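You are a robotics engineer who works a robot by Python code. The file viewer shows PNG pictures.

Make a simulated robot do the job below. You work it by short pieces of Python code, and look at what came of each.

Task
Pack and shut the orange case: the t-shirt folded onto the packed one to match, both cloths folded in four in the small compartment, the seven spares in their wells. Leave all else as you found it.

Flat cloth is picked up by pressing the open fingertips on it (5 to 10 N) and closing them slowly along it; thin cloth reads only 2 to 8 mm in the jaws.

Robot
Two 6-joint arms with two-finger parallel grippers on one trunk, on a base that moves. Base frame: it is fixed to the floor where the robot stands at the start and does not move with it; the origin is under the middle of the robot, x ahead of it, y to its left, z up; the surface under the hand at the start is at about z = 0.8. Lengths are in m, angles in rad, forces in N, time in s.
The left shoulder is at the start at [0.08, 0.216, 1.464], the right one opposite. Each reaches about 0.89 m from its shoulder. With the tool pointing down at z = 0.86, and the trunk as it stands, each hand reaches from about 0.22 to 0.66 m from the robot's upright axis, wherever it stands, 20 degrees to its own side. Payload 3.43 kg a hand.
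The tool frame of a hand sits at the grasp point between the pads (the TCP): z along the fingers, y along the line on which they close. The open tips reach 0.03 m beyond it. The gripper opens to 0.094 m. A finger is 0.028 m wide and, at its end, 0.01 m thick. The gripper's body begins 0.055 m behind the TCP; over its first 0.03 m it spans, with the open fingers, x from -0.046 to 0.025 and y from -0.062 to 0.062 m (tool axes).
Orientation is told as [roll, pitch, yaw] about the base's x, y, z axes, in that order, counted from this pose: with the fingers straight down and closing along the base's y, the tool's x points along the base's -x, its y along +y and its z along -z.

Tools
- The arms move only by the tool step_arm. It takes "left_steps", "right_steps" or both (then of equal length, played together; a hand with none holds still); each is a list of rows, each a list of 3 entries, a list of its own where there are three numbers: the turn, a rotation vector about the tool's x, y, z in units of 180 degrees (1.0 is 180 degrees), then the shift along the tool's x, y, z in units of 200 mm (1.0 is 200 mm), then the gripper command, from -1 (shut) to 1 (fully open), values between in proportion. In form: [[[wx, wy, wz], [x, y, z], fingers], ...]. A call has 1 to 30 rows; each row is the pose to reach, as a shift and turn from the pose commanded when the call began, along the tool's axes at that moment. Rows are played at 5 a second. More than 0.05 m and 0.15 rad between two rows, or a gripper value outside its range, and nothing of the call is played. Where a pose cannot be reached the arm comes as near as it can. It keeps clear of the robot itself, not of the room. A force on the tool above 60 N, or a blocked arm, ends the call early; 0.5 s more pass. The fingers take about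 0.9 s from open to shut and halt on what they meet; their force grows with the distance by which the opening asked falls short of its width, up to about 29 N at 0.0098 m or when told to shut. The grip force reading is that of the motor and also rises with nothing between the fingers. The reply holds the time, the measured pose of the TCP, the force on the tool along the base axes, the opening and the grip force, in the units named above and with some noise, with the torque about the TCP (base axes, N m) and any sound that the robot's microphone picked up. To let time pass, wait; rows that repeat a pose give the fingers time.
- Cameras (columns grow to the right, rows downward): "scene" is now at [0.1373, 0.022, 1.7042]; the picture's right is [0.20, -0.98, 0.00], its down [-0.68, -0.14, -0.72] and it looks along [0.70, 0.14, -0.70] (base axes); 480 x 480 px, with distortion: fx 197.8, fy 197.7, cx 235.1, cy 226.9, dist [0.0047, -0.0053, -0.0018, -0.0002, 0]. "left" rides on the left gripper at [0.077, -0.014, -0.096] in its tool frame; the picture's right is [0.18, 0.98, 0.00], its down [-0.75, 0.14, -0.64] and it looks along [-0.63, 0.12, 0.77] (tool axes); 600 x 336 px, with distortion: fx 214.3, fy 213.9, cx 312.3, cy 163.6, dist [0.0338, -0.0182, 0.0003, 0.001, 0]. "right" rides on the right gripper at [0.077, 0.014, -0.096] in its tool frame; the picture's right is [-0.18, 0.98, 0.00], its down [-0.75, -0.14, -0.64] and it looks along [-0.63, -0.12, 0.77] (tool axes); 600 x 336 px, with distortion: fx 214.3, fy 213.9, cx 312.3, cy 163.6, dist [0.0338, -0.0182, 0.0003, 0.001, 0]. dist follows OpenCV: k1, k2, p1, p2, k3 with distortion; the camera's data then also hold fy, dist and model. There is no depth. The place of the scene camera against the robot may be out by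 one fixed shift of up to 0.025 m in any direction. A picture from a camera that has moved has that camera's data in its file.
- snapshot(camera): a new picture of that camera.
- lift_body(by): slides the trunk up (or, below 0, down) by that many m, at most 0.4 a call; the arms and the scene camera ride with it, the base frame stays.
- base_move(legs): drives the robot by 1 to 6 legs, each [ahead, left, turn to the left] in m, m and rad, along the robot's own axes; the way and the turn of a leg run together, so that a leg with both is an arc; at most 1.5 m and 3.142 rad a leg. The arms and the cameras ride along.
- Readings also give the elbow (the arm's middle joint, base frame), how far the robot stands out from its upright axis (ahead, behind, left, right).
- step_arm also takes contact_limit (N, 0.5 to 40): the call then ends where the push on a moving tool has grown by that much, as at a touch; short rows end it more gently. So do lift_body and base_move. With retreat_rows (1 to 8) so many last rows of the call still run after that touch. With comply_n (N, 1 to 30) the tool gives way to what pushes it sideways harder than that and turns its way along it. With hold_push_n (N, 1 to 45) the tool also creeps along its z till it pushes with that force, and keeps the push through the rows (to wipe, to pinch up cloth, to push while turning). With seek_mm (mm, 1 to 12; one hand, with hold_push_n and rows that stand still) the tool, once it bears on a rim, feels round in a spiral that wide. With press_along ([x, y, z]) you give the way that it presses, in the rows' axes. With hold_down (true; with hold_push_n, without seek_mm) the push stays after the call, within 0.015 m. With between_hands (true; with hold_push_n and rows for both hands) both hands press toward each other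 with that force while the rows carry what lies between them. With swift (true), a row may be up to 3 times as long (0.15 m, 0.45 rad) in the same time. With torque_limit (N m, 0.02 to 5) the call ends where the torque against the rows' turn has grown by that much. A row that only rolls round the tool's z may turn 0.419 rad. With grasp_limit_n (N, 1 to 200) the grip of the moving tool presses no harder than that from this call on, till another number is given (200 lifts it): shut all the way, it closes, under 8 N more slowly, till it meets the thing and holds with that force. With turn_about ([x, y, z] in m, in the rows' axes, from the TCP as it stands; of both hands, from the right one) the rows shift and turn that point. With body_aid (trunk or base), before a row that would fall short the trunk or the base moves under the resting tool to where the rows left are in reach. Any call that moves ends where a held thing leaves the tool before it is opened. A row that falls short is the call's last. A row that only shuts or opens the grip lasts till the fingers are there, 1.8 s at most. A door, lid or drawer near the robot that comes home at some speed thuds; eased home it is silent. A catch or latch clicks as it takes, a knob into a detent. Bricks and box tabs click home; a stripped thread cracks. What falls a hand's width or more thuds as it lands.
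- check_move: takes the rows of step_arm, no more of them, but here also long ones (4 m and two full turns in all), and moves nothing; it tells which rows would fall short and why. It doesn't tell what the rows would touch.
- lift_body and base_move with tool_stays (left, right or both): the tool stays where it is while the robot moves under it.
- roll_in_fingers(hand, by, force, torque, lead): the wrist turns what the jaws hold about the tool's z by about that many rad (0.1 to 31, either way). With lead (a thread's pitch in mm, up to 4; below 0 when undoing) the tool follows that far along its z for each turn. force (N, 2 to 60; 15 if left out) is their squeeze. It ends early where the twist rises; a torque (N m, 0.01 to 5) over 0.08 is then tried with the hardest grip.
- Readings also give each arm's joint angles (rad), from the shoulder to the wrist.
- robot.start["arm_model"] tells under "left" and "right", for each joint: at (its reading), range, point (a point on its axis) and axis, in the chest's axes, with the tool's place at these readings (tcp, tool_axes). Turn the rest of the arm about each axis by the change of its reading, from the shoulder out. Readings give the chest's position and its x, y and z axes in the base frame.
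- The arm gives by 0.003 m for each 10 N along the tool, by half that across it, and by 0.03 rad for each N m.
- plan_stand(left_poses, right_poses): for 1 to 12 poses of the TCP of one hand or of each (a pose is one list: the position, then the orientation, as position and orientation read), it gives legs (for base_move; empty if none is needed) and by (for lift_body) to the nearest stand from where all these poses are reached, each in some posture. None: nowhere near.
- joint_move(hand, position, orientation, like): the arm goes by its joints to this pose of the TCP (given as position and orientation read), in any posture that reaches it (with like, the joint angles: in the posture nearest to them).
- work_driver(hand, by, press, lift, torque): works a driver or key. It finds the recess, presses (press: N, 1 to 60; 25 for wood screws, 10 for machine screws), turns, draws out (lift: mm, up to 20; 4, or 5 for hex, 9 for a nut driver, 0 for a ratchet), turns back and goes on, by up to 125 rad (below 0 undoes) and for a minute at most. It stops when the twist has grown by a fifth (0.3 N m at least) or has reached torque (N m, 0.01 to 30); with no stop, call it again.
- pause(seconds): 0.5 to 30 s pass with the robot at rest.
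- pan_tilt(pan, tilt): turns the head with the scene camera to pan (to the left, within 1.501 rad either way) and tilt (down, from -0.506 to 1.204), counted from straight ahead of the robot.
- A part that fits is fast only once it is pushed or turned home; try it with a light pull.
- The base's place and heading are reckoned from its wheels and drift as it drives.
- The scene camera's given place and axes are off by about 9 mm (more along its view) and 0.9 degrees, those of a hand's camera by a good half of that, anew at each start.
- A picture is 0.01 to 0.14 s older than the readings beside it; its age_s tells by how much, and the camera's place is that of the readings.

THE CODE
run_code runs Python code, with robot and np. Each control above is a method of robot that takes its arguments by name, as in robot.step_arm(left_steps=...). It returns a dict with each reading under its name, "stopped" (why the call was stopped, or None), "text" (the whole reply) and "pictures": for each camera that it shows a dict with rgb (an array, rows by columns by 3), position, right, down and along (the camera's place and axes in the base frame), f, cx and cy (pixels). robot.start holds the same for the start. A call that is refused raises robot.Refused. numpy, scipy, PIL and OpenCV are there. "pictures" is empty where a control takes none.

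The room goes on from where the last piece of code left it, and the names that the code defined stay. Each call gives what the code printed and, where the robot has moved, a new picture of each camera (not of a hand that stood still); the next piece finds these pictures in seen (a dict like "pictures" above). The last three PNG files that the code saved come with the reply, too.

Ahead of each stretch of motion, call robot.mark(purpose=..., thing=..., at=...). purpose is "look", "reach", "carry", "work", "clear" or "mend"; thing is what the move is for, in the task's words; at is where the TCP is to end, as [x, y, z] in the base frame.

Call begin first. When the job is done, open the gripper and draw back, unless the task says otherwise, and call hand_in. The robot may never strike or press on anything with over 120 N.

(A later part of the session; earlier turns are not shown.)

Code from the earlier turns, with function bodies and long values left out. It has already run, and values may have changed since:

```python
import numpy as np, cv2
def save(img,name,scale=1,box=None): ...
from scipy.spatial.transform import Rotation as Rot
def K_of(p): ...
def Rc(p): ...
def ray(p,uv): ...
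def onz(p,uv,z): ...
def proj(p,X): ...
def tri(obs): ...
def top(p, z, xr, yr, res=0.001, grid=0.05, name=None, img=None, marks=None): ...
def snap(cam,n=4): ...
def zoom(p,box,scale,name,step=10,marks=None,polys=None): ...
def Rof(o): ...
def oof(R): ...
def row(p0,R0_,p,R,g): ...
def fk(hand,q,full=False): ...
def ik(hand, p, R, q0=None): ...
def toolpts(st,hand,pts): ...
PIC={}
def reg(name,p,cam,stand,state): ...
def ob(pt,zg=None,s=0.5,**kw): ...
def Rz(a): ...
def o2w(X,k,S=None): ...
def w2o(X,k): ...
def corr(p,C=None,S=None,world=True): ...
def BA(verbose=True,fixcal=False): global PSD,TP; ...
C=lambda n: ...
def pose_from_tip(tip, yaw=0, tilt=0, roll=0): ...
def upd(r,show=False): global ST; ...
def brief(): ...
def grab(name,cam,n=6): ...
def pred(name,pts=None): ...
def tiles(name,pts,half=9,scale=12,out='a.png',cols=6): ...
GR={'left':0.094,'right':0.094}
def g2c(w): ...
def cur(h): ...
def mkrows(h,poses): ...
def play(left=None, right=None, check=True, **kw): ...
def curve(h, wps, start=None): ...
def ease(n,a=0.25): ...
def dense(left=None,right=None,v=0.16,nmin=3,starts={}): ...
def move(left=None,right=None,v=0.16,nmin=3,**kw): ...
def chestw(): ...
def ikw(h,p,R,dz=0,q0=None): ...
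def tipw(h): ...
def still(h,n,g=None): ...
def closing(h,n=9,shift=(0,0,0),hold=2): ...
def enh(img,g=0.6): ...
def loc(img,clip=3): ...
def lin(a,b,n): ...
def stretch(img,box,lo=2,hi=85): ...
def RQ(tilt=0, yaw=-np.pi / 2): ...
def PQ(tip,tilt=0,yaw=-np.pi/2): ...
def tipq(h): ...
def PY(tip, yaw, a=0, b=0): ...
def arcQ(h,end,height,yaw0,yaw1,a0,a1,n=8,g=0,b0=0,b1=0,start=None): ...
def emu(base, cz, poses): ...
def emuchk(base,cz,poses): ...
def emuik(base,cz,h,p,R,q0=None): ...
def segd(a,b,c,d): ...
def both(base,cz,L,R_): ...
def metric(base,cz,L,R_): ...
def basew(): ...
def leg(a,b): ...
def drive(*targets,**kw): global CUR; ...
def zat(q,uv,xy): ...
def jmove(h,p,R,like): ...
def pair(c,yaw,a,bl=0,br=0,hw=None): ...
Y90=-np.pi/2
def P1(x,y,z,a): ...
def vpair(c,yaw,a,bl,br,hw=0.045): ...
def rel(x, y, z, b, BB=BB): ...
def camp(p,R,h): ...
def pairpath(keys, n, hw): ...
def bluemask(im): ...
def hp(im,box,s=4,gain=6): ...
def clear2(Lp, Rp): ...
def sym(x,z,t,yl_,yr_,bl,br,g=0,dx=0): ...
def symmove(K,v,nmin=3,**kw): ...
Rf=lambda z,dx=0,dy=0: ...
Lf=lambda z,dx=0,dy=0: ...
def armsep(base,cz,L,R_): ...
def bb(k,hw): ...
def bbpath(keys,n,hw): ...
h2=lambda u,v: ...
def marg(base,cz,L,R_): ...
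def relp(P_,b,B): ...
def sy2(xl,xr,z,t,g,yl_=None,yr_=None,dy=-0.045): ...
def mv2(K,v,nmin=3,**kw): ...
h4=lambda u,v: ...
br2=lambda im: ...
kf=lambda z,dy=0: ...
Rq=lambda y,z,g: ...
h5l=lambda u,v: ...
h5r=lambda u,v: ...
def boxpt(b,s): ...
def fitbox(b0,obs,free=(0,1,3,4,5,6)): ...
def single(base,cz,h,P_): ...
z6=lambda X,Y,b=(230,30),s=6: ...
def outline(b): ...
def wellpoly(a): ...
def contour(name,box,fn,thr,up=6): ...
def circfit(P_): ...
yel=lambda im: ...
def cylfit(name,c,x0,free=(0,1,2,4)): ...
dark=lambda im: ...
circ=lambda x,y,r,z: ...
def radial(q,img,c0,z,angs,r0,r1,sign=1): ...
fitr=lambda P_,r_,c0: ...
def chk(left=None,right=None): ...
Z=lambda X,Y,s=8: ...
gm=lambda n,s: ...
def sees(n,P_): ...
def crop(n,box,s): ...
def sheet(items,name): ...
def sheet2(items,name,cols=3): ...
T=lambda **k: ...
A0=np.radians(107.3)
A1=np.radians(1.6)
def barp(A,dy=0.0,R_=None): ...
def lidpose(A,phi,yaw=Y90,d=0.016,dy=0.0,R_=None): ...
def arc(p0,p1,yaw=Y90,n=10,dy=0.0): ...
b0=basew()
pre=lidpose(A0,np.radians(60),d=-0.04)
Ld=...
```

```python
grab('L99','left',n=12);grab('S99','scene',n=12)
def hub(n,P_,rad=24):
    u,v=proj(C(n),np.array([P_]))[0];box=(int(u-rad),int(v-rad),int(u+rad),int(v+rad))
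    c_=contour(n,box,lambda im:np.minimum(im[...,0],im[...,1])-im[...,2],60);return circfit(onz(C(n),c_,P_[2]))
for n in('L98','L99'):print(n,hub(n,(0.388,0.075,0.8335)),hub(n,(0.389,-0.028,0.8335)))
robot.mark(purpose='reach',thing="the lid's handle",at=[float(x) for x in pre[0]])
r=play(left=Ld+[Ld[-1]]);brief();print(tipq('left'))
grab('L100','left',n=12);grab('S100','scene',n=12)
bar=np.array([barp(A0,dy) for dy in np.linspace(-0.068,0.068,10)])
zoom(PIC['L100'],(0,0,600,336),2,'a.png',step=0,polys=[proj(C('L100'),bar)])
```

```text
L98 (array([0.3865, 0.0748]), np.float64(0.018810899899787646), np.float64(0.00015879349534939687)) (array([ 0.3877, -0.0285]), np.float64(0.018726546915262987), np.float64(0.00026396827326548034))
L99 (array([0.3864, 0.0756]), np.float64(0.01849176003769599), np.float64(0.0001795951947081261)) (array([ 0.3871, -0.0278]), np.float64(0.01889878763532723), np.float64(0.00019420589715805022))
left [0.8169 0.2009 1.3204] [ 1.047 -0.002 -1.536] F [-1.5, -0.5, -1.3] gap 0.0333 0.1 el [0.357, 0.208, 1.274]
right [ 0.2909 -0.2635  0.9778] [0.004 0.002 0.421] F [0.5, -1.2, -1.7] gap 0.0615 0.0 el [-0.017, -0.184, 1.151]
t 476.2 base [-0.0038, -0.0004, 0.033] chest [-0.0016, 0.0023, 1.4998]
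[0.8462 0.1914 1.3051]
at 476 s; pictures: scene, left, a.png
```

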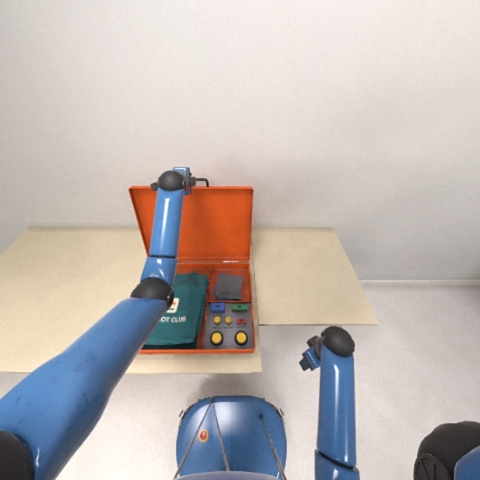

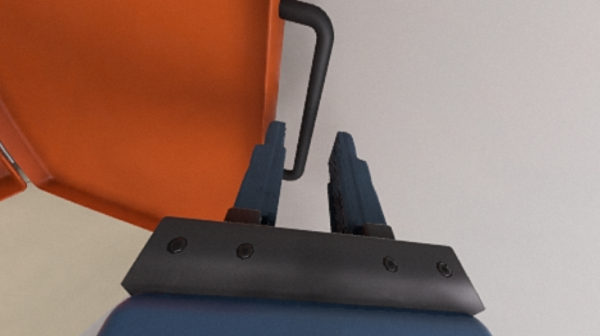

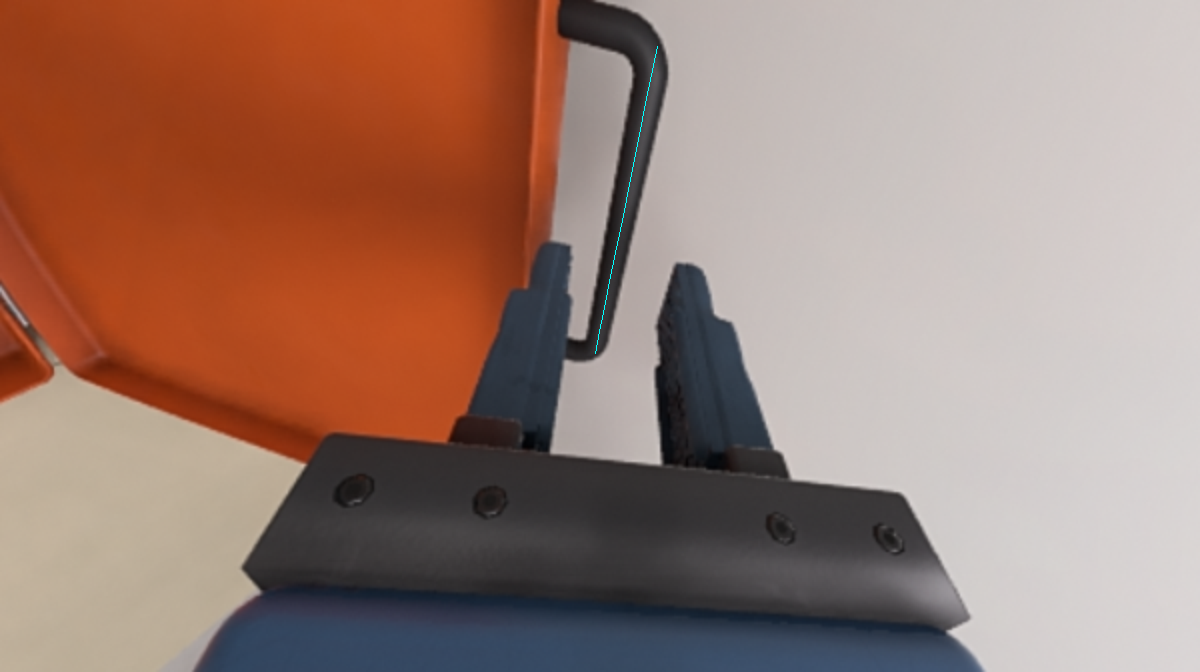

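```python
q=C('L100')
def ony(q,uv,y):
    d=ray(q,np.array(uv,float))[0];o=np.array(q['position']);return o+d*(y-o[1])/d[1]
corner=ony(q,(325.5,23),0.2595);foot=ony(q,(280.5,9),0.2595);far=ony(q,(299,175.5),0.1235)
print(corner,foot,far,np.linalg.norm(corner-foot))
g_=lidpose(A0,np.radians(60),d=0.019)
if np.linalg.norm(corner-foot)>0.033:
    Ld=dense(left=[(*g_,0.028)],v=0.06,nmin=6)['left']
    Ld+=[(*g_,g) for g in(0.028,0.02,0.012,0.0,0.0,0.0,0.0,0.0)]
    robot.mark(purpose='reach',thing="the lid's handle",at=[float(x) for x in g_[0]])
    r=play(left=Ld,grasp_limit_n=15);brief();print(tipq('left'))
    grab('L101','left',n=10)
    zoom(PIC['L101'],(150,0,450,250),3,'a.png',step=0,polys=[proj(C('L101'),bar)])
```

```text
[0.873  0.2595 1.2863] [0.8755 0.2595 1.25  ] [0.8815 0.1235 1.2866] 0.036418481619469936
left [0.8654 0.2029 1.2916] [ 1.045  0.005 -1.543] F [-0.9, -1.1, 0.2] gap 0.0119 14.1 el [0.38, 0.209, 1.308]
right [ 0.2908 -0.2635  0.9778] [0.004 0.    0.421] F [1.5, -1.6, -1.7] gap 0.0615 0.0 el [-0.017, -0.184, 1.151]
t 479.8 base [-0.0038, -0.0004, 0.033] chest [-0.0018, 0.0023, 1.4998]
[0.8947 0.1923 1.2763]
at 480 s; pictures: scene, left, a.png
```

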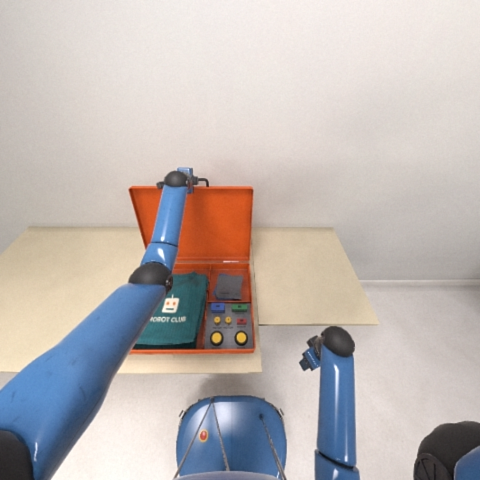

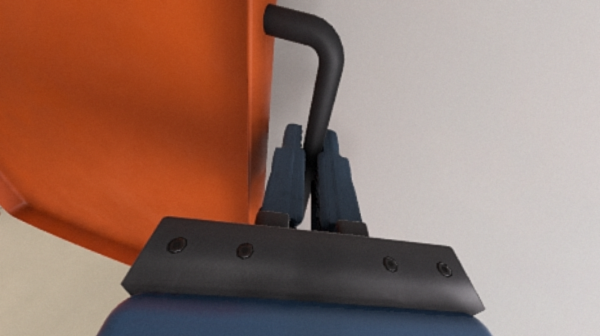

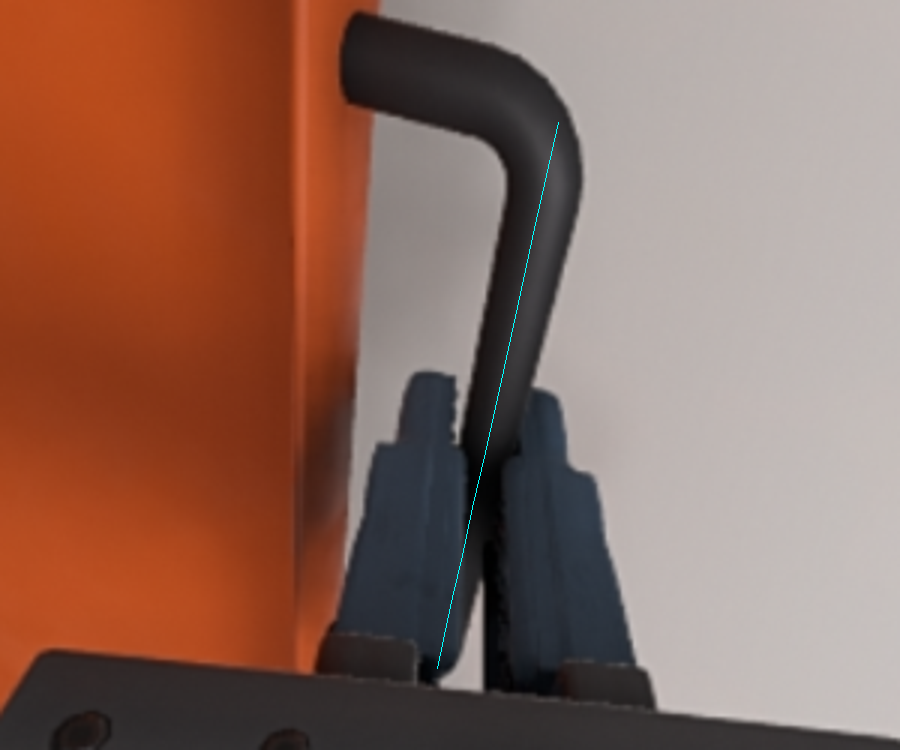

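```python
phiA=lambda A:np.radians(28+(60-28)*(A-A1)/(A0-A1))
def swing(Aa,Ab,n,d=0.019,R_=None):
    return [(*lidpose(Aa+(Ab-Aa)*s,phiA(Aa+(Ab-Aa)*s),d=d,R_=R_),0.0) for s in ease(n)]
Am=np.radians(58)
Ld=swing(A0,Am,16)
print(np.round(np.linalg.norm(np.diff([x[0] for x in Ld],axis=0),axis=1),3))
print(chk(swing(A0,A1,28)))
robot.mark(purpose='work',thing="shut the case's lid",at=[float(x) for x in Ld[-1][0]])
r=play(left=Ld);brief();print(tipq('left'),r['text'][-300:])
grab('L102','left',n=8);grab('S102','scene',n=8)
bar2=np.array([barp(Am,dy) for dy in np.linspace(-0.068,0.068,10)])
zoom(PIC['L102'],(150,0,450,250),3,'a.png',step=0,polys=[proj(C('L102'),bar2)])
sheet([('S99',(110,300,270,380),4),('S102',(110,300,270,380),4)],'b.png')
```

```text
[0.016 0.023 0.029 0.029 0.029 0.029 0.029 0.029 0.029 0.029 0.029 0.028 0.021 0.014 0.007]
every row is in reach
left [0.4977 0.191  1.2461] [ 0.791  0.007 -1.531] F [-3.4, 6.1, -0.4] gap 0.0119 14.7 el [0.15, 0.21, 1.145]
right [ 0.2903 -0.2624  0.9783] [0.002 0.    0.421] F [1.0, -2.5, -2.1] gap 0.0615 0.1 el [-0.017, -0.184, 1.151]
t 483.5 base [-0.0038, -0.0004, 0.033] chest [-0.0025, 0.004, 1.4998]
[0.5221 0.1887 1.2247] travel left (down, up): [-0.831, 0.009]
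robot x, y, heading: [-0.0038, -0.0004, 0.033]
stands out: [0.54, 0.38, 0.34, 0.34]
chest position: [-0.0025, 0.004, 1.4998]
chest axes: [[0.9995, 0.0322, 0.0004], [-0.0322, 0.9995, -0.0012], [-0.0005, 0.0012, 1.0]]
head pan, tilt: [0.0, 0.798]
stops so far: 1
at 483 s; pictures: scene, left, a.png, b.png
```

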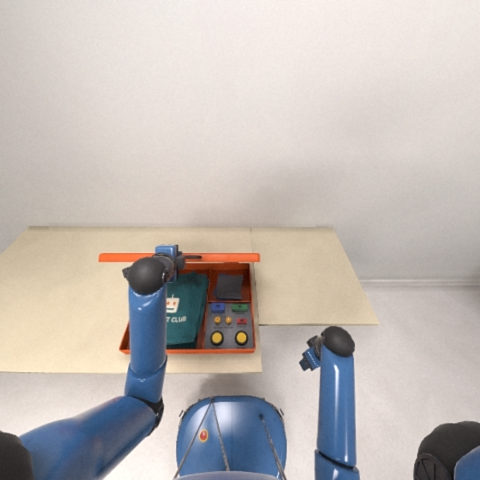

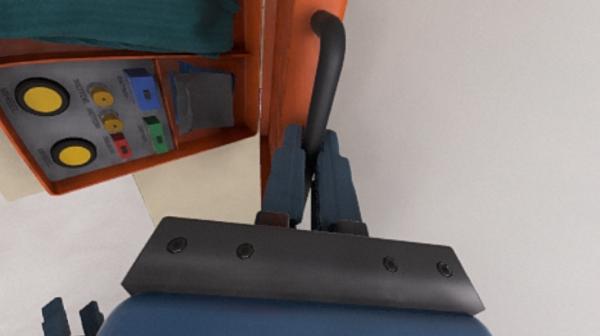

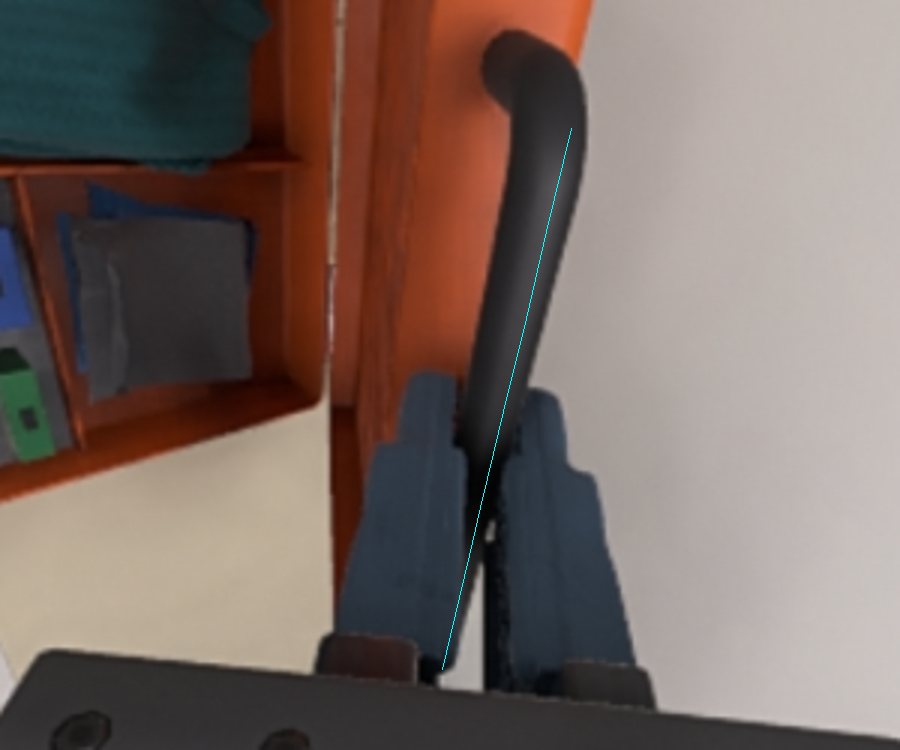

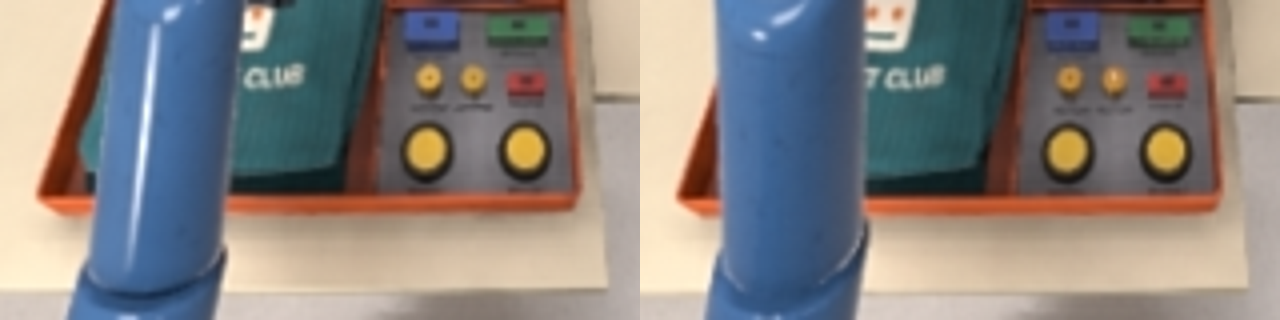

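```python
def rowsfrom(ref,l):
    p0,R0=ref[:2]
    return [[(Rot.from_matrix(R0.T@R).as_rotvec()/np.pi).tolist(),(R0.T@(p-p0)/0.2).tolist(),float(np.clip(2*g/0.094-1,-1,1))] for p,R,g in l]
ref=Ld[-1]
def lp2(A,w=1.0,dz=0):
    p,R=lidpose(A,phiA(A),d=0.019)
    x=barp(A)[0];dyc=(0.0117-0.003)*(barp(A0)[0]-x)
    return p+[0,dyc*w,dz],R,0.0
Ab=np.radians(6)
ss=ease(18)
L2=[lp2(Am+(Ab-Am)*s,min(1,(i+1)/3)) for i,s in enumerate(ss)]
rows=rowsfrom(ref,L2);print(robot.check_move(left_steps=rows)['text'][:100])
robot.mark(purpose='work',thing="shut the case's lid",at=[float(x) for x in L2[-1][0]])
r=upd(robot.step_arm(left_steps=rows));brief();print(tipq('left'),L2[-1][0]+0.0305*L2[-1][1][:,2])
print([l for l in r['text'].split('\n') if 'sound' in l or 'hear' in l])
grab('L103','left',n=8);grab('S103','scene',n=8);grab('R103','right',n=8)
bar2=np.array([barp(Ab,dy) for dy in np.linspace(-0.068,0.068,10)])
zoom(PIC['L103'],(150,0,450,250),3,'a.png',step=0,polys=[proj(C('L103'),bar2)])
zoom(PIC['R103'],(400,80,600,336),4,'b.png',step=0)
```

```text
every row is in reach
left [0.2964 0.1845 0.9166] [ 0.518  0.    -1.532] F [-0.4, 2.5, -3.1] gap 0.0119 13.7 el [-0.098, 0.276, 1.182]
right [ 0.2908 -0.263   0.978 ] [0.004 0.002 0.421] F [1.2, -0.4, -2.4] gap 0.0615 0.0 el [-0.017, -0.184, 1.151]
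t 487.5 base [-0.0017, -0.0019, 0.032] chest [-0.0017, 0.0031, 1.4998]
[0.3141 0.1863 0.8901] [0.3141 0.1899 0.8918]
[]
at 487 s; pictures: scene, left, a.png, b.png
```

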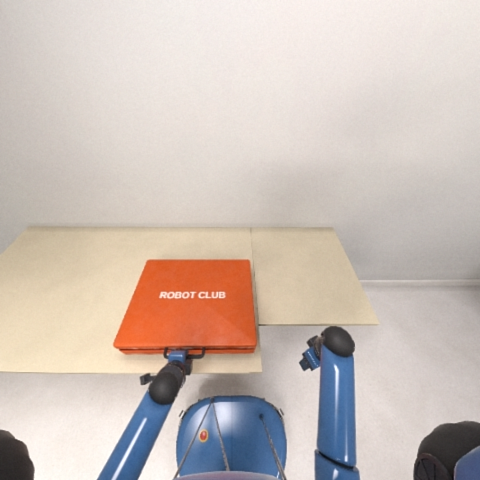

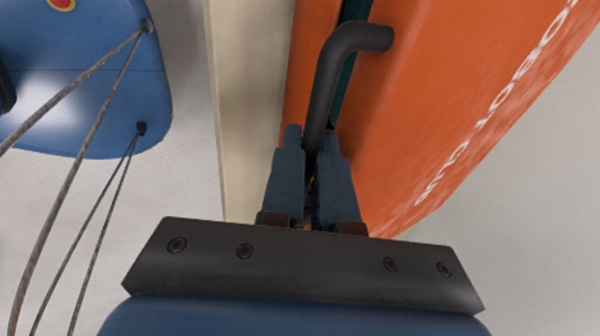

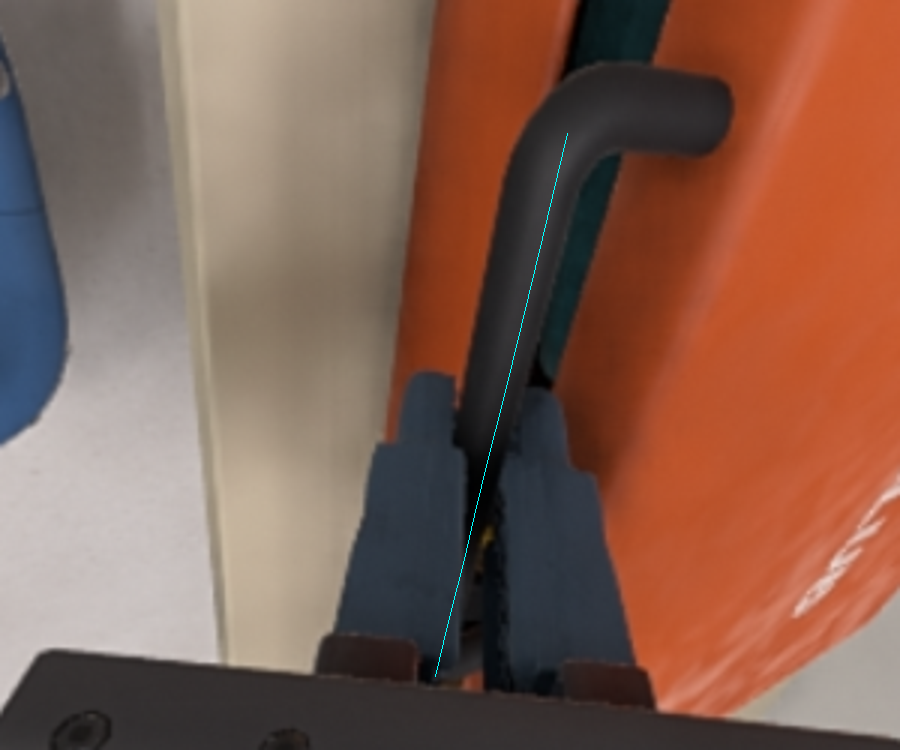

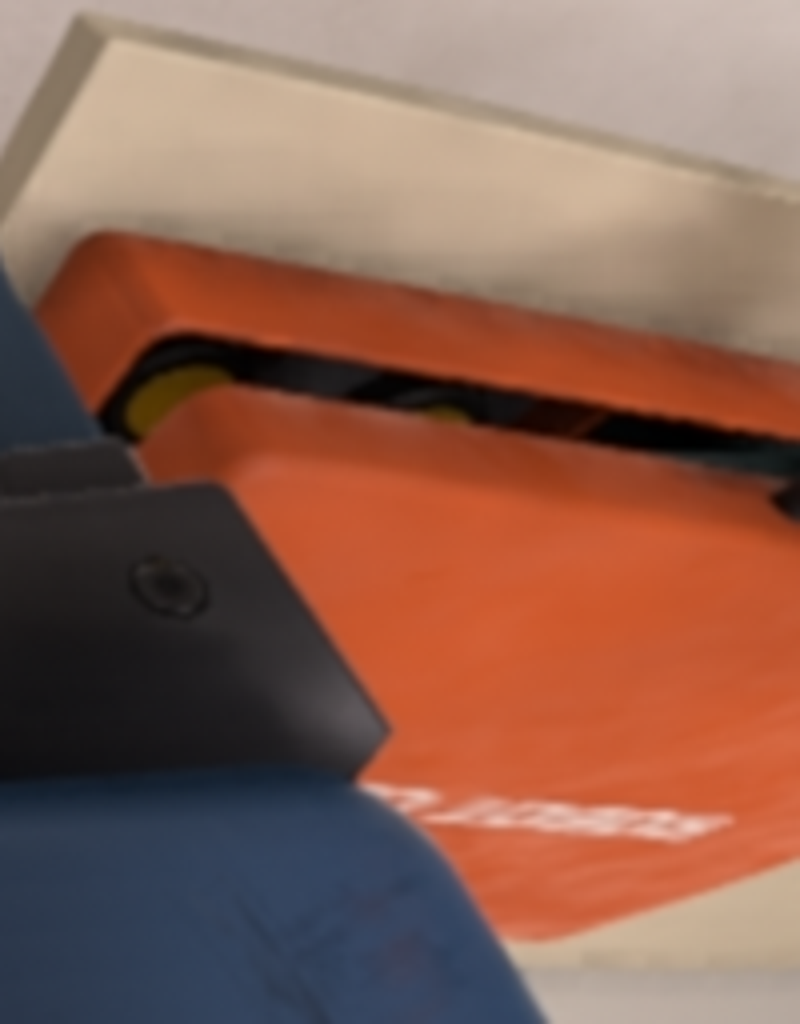

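```python
ref=L2[-1];Ac=np.radians(0.6)
L3=[lp2(Ab+(Ac-Ab)*s) for s in np.linspace(0,1,11)[1:]]
L3=[(p+[0,0.0005,0],R,g) for p,R,g in L3]
robot.mark(purpose='work',thing="shut the case's lid",at=[float(x) for x in L3[-2][0]])
r=upd(robot.step_arm(left_steps=rowsfrom(ref,L3),contact_limit=8));brief();print(tipq('left'))
print(r['text'])
grab('L104','left',n=8);grab('S104','scene',n=8);grab('R104','right',n=8)
zoom(PIC['L104'],(150,0,450,250),3,'a.png',step=0)
zoom(PIC['R104'],(400,80,600,336),4,'b.png',step=0)
```

```text
STOPPED stopped in row 10 (left hand): the force on the tool changed by as much as was asked; the commanded pose now lies on the row's line, as far along as the tool got
left [0.2945 0.1844 0.8863] [ 0.496 -0.002 -1.532] F [-0.1, 0.6, -1.9] gap 0.0119 14.1 el [-0.089, 0.271, 1.1769]
right [ 0.2907 -0.2634  0.9779] [0.004 0.002 0.421] F [0.7, -1.1, -1.6] gap 0.0615 0.1 el [-0.017, -0.184, 1.151]
t 489.9 base [-0.0017, -0.002, 0.032] chest [-0.0018, 0.0026, 1.4997]
[0.3116 0.1862 0.8595]
clock: 489.9
left_position: [0.2945, 0.1844, 0.8863]
left_orientation: [0.496, -0.002, -1.532]
left_ft_force: [-0.1, 0.6, -1.9]
left_moment: [-0.09, -0.01, -0.26]
left_finger_gap: 0.0119
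left_gripper_force: 14.1
left_joint angles: [-0.335, -0.581, 0.0, 1.918, -0.206, -0.874, -1.133]
left_elbow: [-0.089, 0.271, 1.1769]
right_position: [0.2907, -0.2634, 0.9779]
right_orientation: [0.004, 0.002, 0.421]
right_ft_force: [0.7, -1.1, -1.6]
right_moment: [0.25, 0.08, 0.13]
right_finger_gap: 0.0615
right_gripper_force: 0.1
right_joint angles: [0.286, -0.394, 0.0, 2.182, 0.002, -1.791, -0.675]
right_elbow: [-0.017, -0.184, 1.151]
left joints allow a turn about the tool's z of: [1.745, -4.014]
trunk travel left (down, up): [-0.832, 0.008]
robot x, y, heading: [-0.0017, -0.002, 0.032]
stands out: [0.33, 0.38, 0.34, 0.34]
chest position: [-0.0018, 0.0026, 1.4997]
chest axes: [[0.9995, 0.0321, 0.0], [-0.0321, 0.9995, -0.0002], [0.0, 0.0002, 1.0]]
head pan, tilt: [0.0, 0.798]
stops so far: 1
stopped in row 10 (left hand): the force on the tool changed by as much as was asked; the commanded pose now lies on the row's line, as far along as the tool got
at 490 s; pictures: scene, left, a.png, b.png
```

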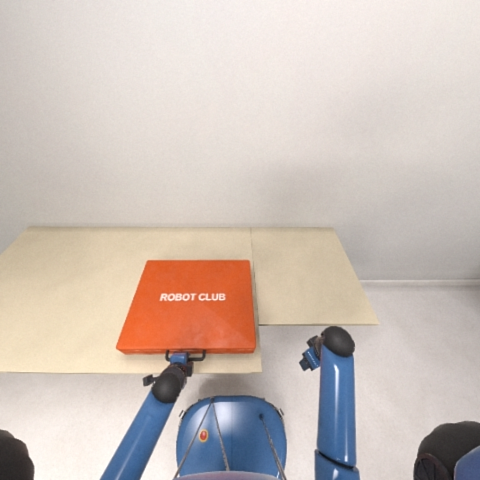

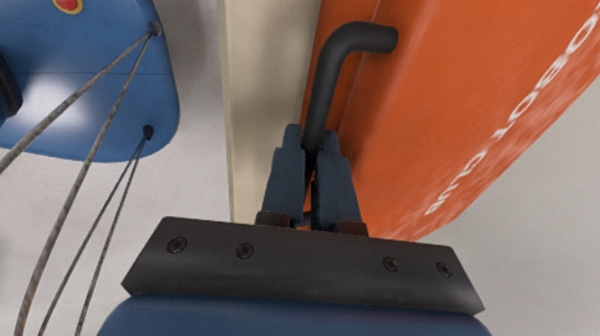

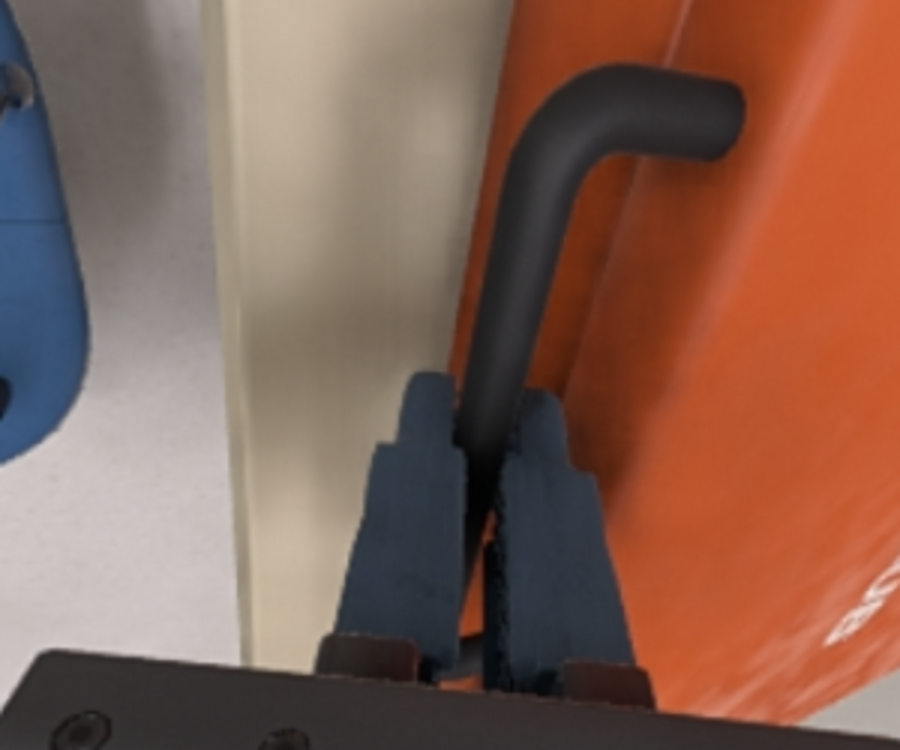

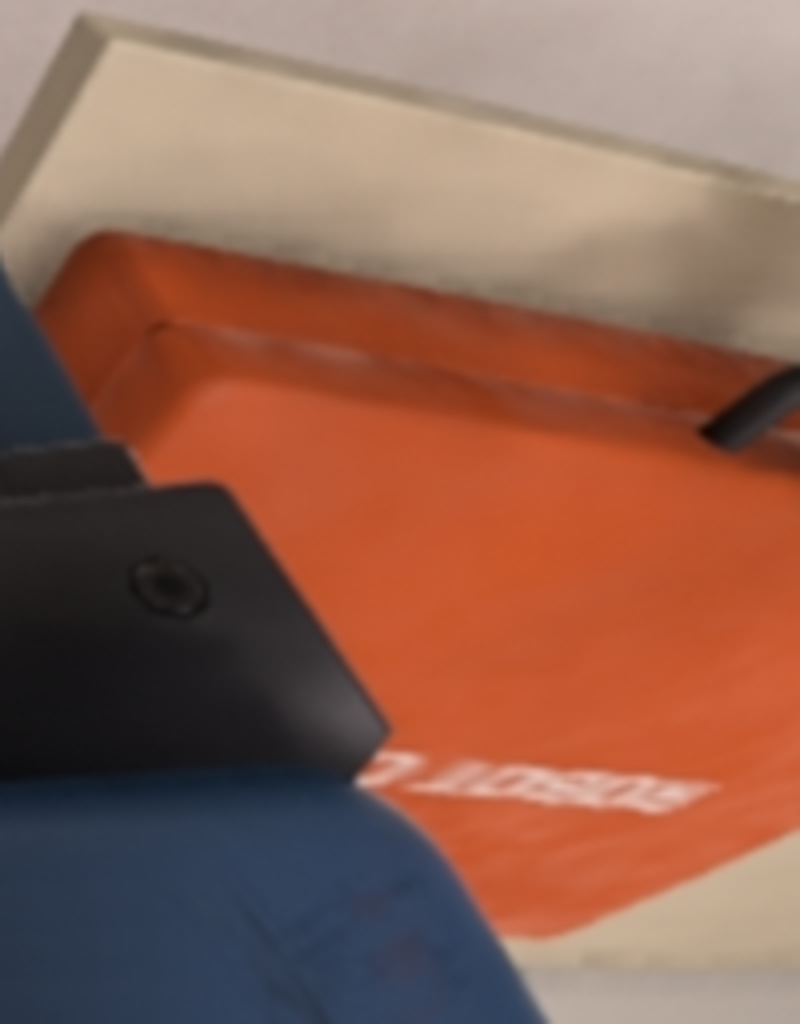

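```python
p,R=cur('left');zt=R[:,2]
L0=[(p,R,0.02)]*3
GR['left']=0.02
Ld=L0+dense(left=[(p-0.035*zt,R,0.021),(*PY([0.275,0.20,0.95],Y90,-0.42),0.05),(*PY([0.27,0.24,1.02],Y90,-0.36),0.08)],v=0.14)['left']
print(np.round([p_+0.0305*R_[:,2] for p_,R_,g in Ld],3),[round(x[2],3) for x in Ld])
robot.mark(purpose='clear',thing="the case's lid",at=[float(x) for x in Ld[-1][0]])
r=play(left=Ld+[Ld[-1]]);brief()
grab('L105','left',n=8);grab('S105','scene',n=12);grab('R105','right',n=8)
zoom(PIC['S105'],(0,200,400,400),3,'a.png',step=0)
zoom(PIC['R105'],(400,80,600,336),4,'b.png',step=0)
zoom(PIC['L105'],(0,0,600,336),2,'c.png',step=0)
```

```text
[[0.312 0.186 0.859]
 [0.312 0.186 0.859]
 [0.312 0.186 0.859]
 [0.306 0.186 0.869]
 [0.295 0.186 0.891]
 [0.284 0.19  0.917]
 [0.276 0.198 0.943]
 [0.273 0.207 0.968]
 [0.271 0.22  0.992]
 [0.27  0.234 1.012]
 [0.27  0.24  1.02 ]] [0.02, 0.02, 0.02, 0.02, 0.021, 0.034, 0.046, 0.057, 0.068, 0.076, 0.08]
left [0.2568 0.2373 1.0492] [ 0.351 -0.003 -1.553] F [0.3, 0.6, -0.8] gap 0.0804 0.1 el [-0.127, 0.193, 1.196]
right [ 0.2909 -0.2634  0.9778] [0.004 0.002 0.421] F [0.6, -1.1, -1.7] gap 0.0615 0.1 el [-0.017, -0.184, 1.151]
t 492.9 base [-0.0017, -0.0019, 0.032] chest [-0.0016, 0.0025, 1.4998]
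at 493 s; pictures: scene, left, a.png, b.png, c.png
```

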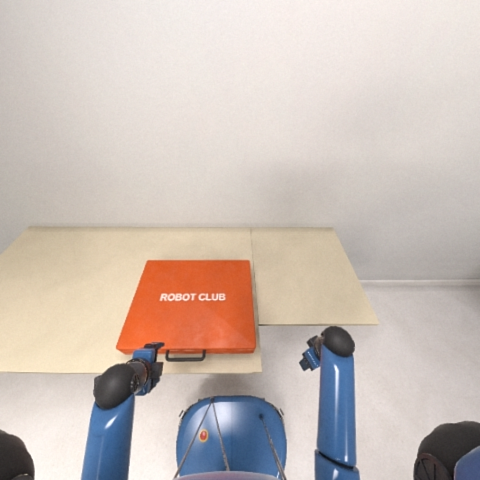

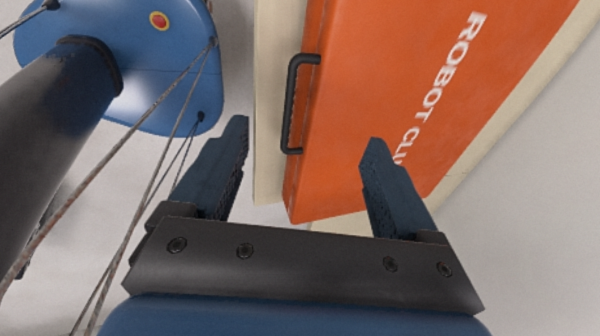

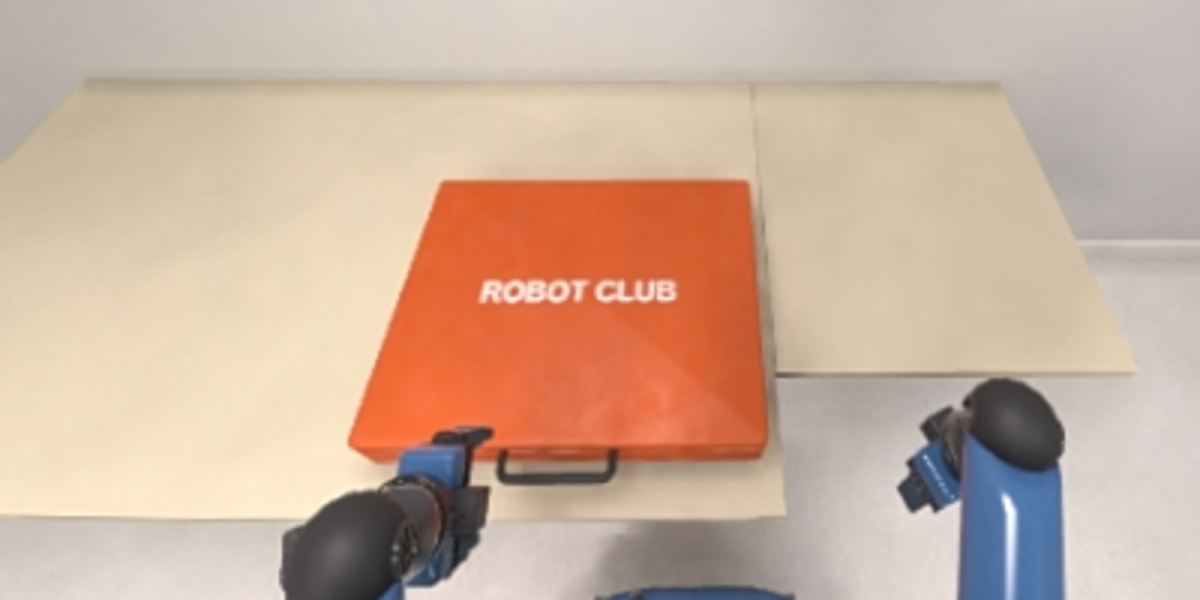

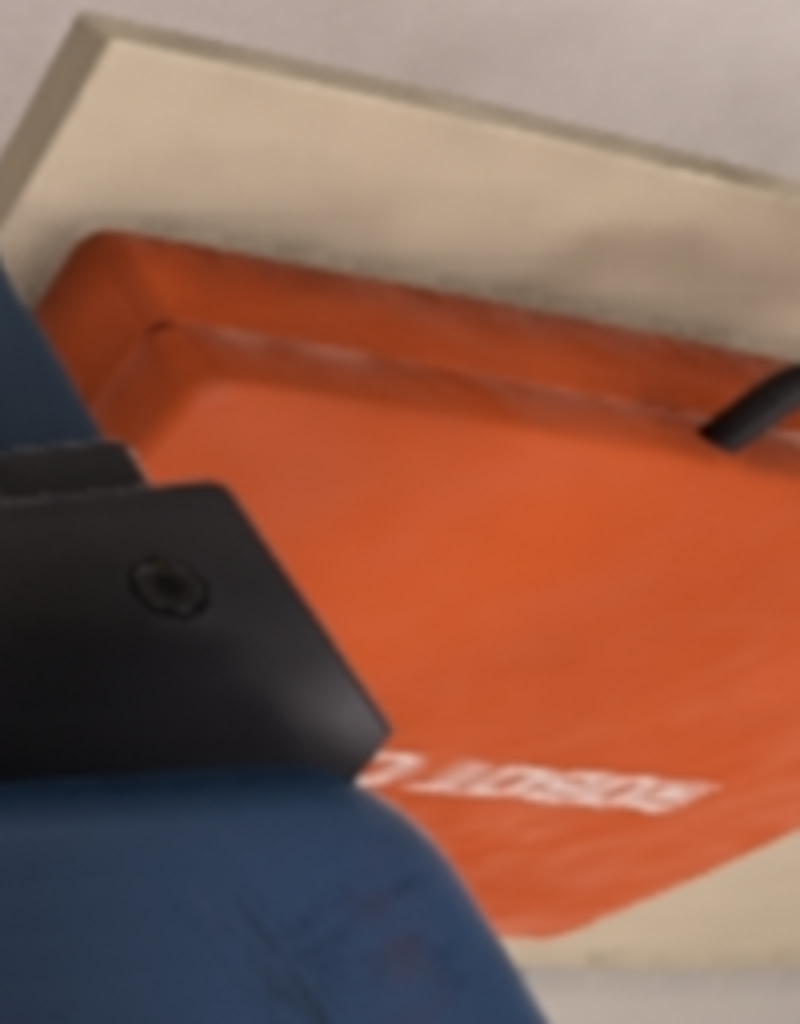

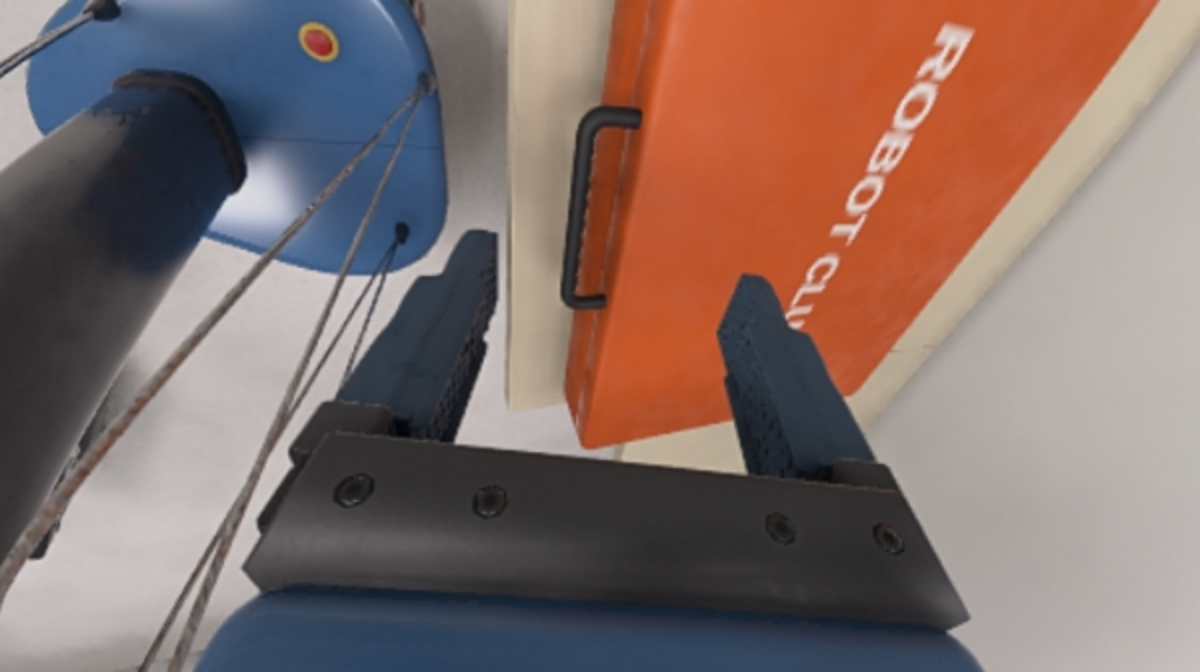

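Request:
hand_in()

```text
Handed in.
```

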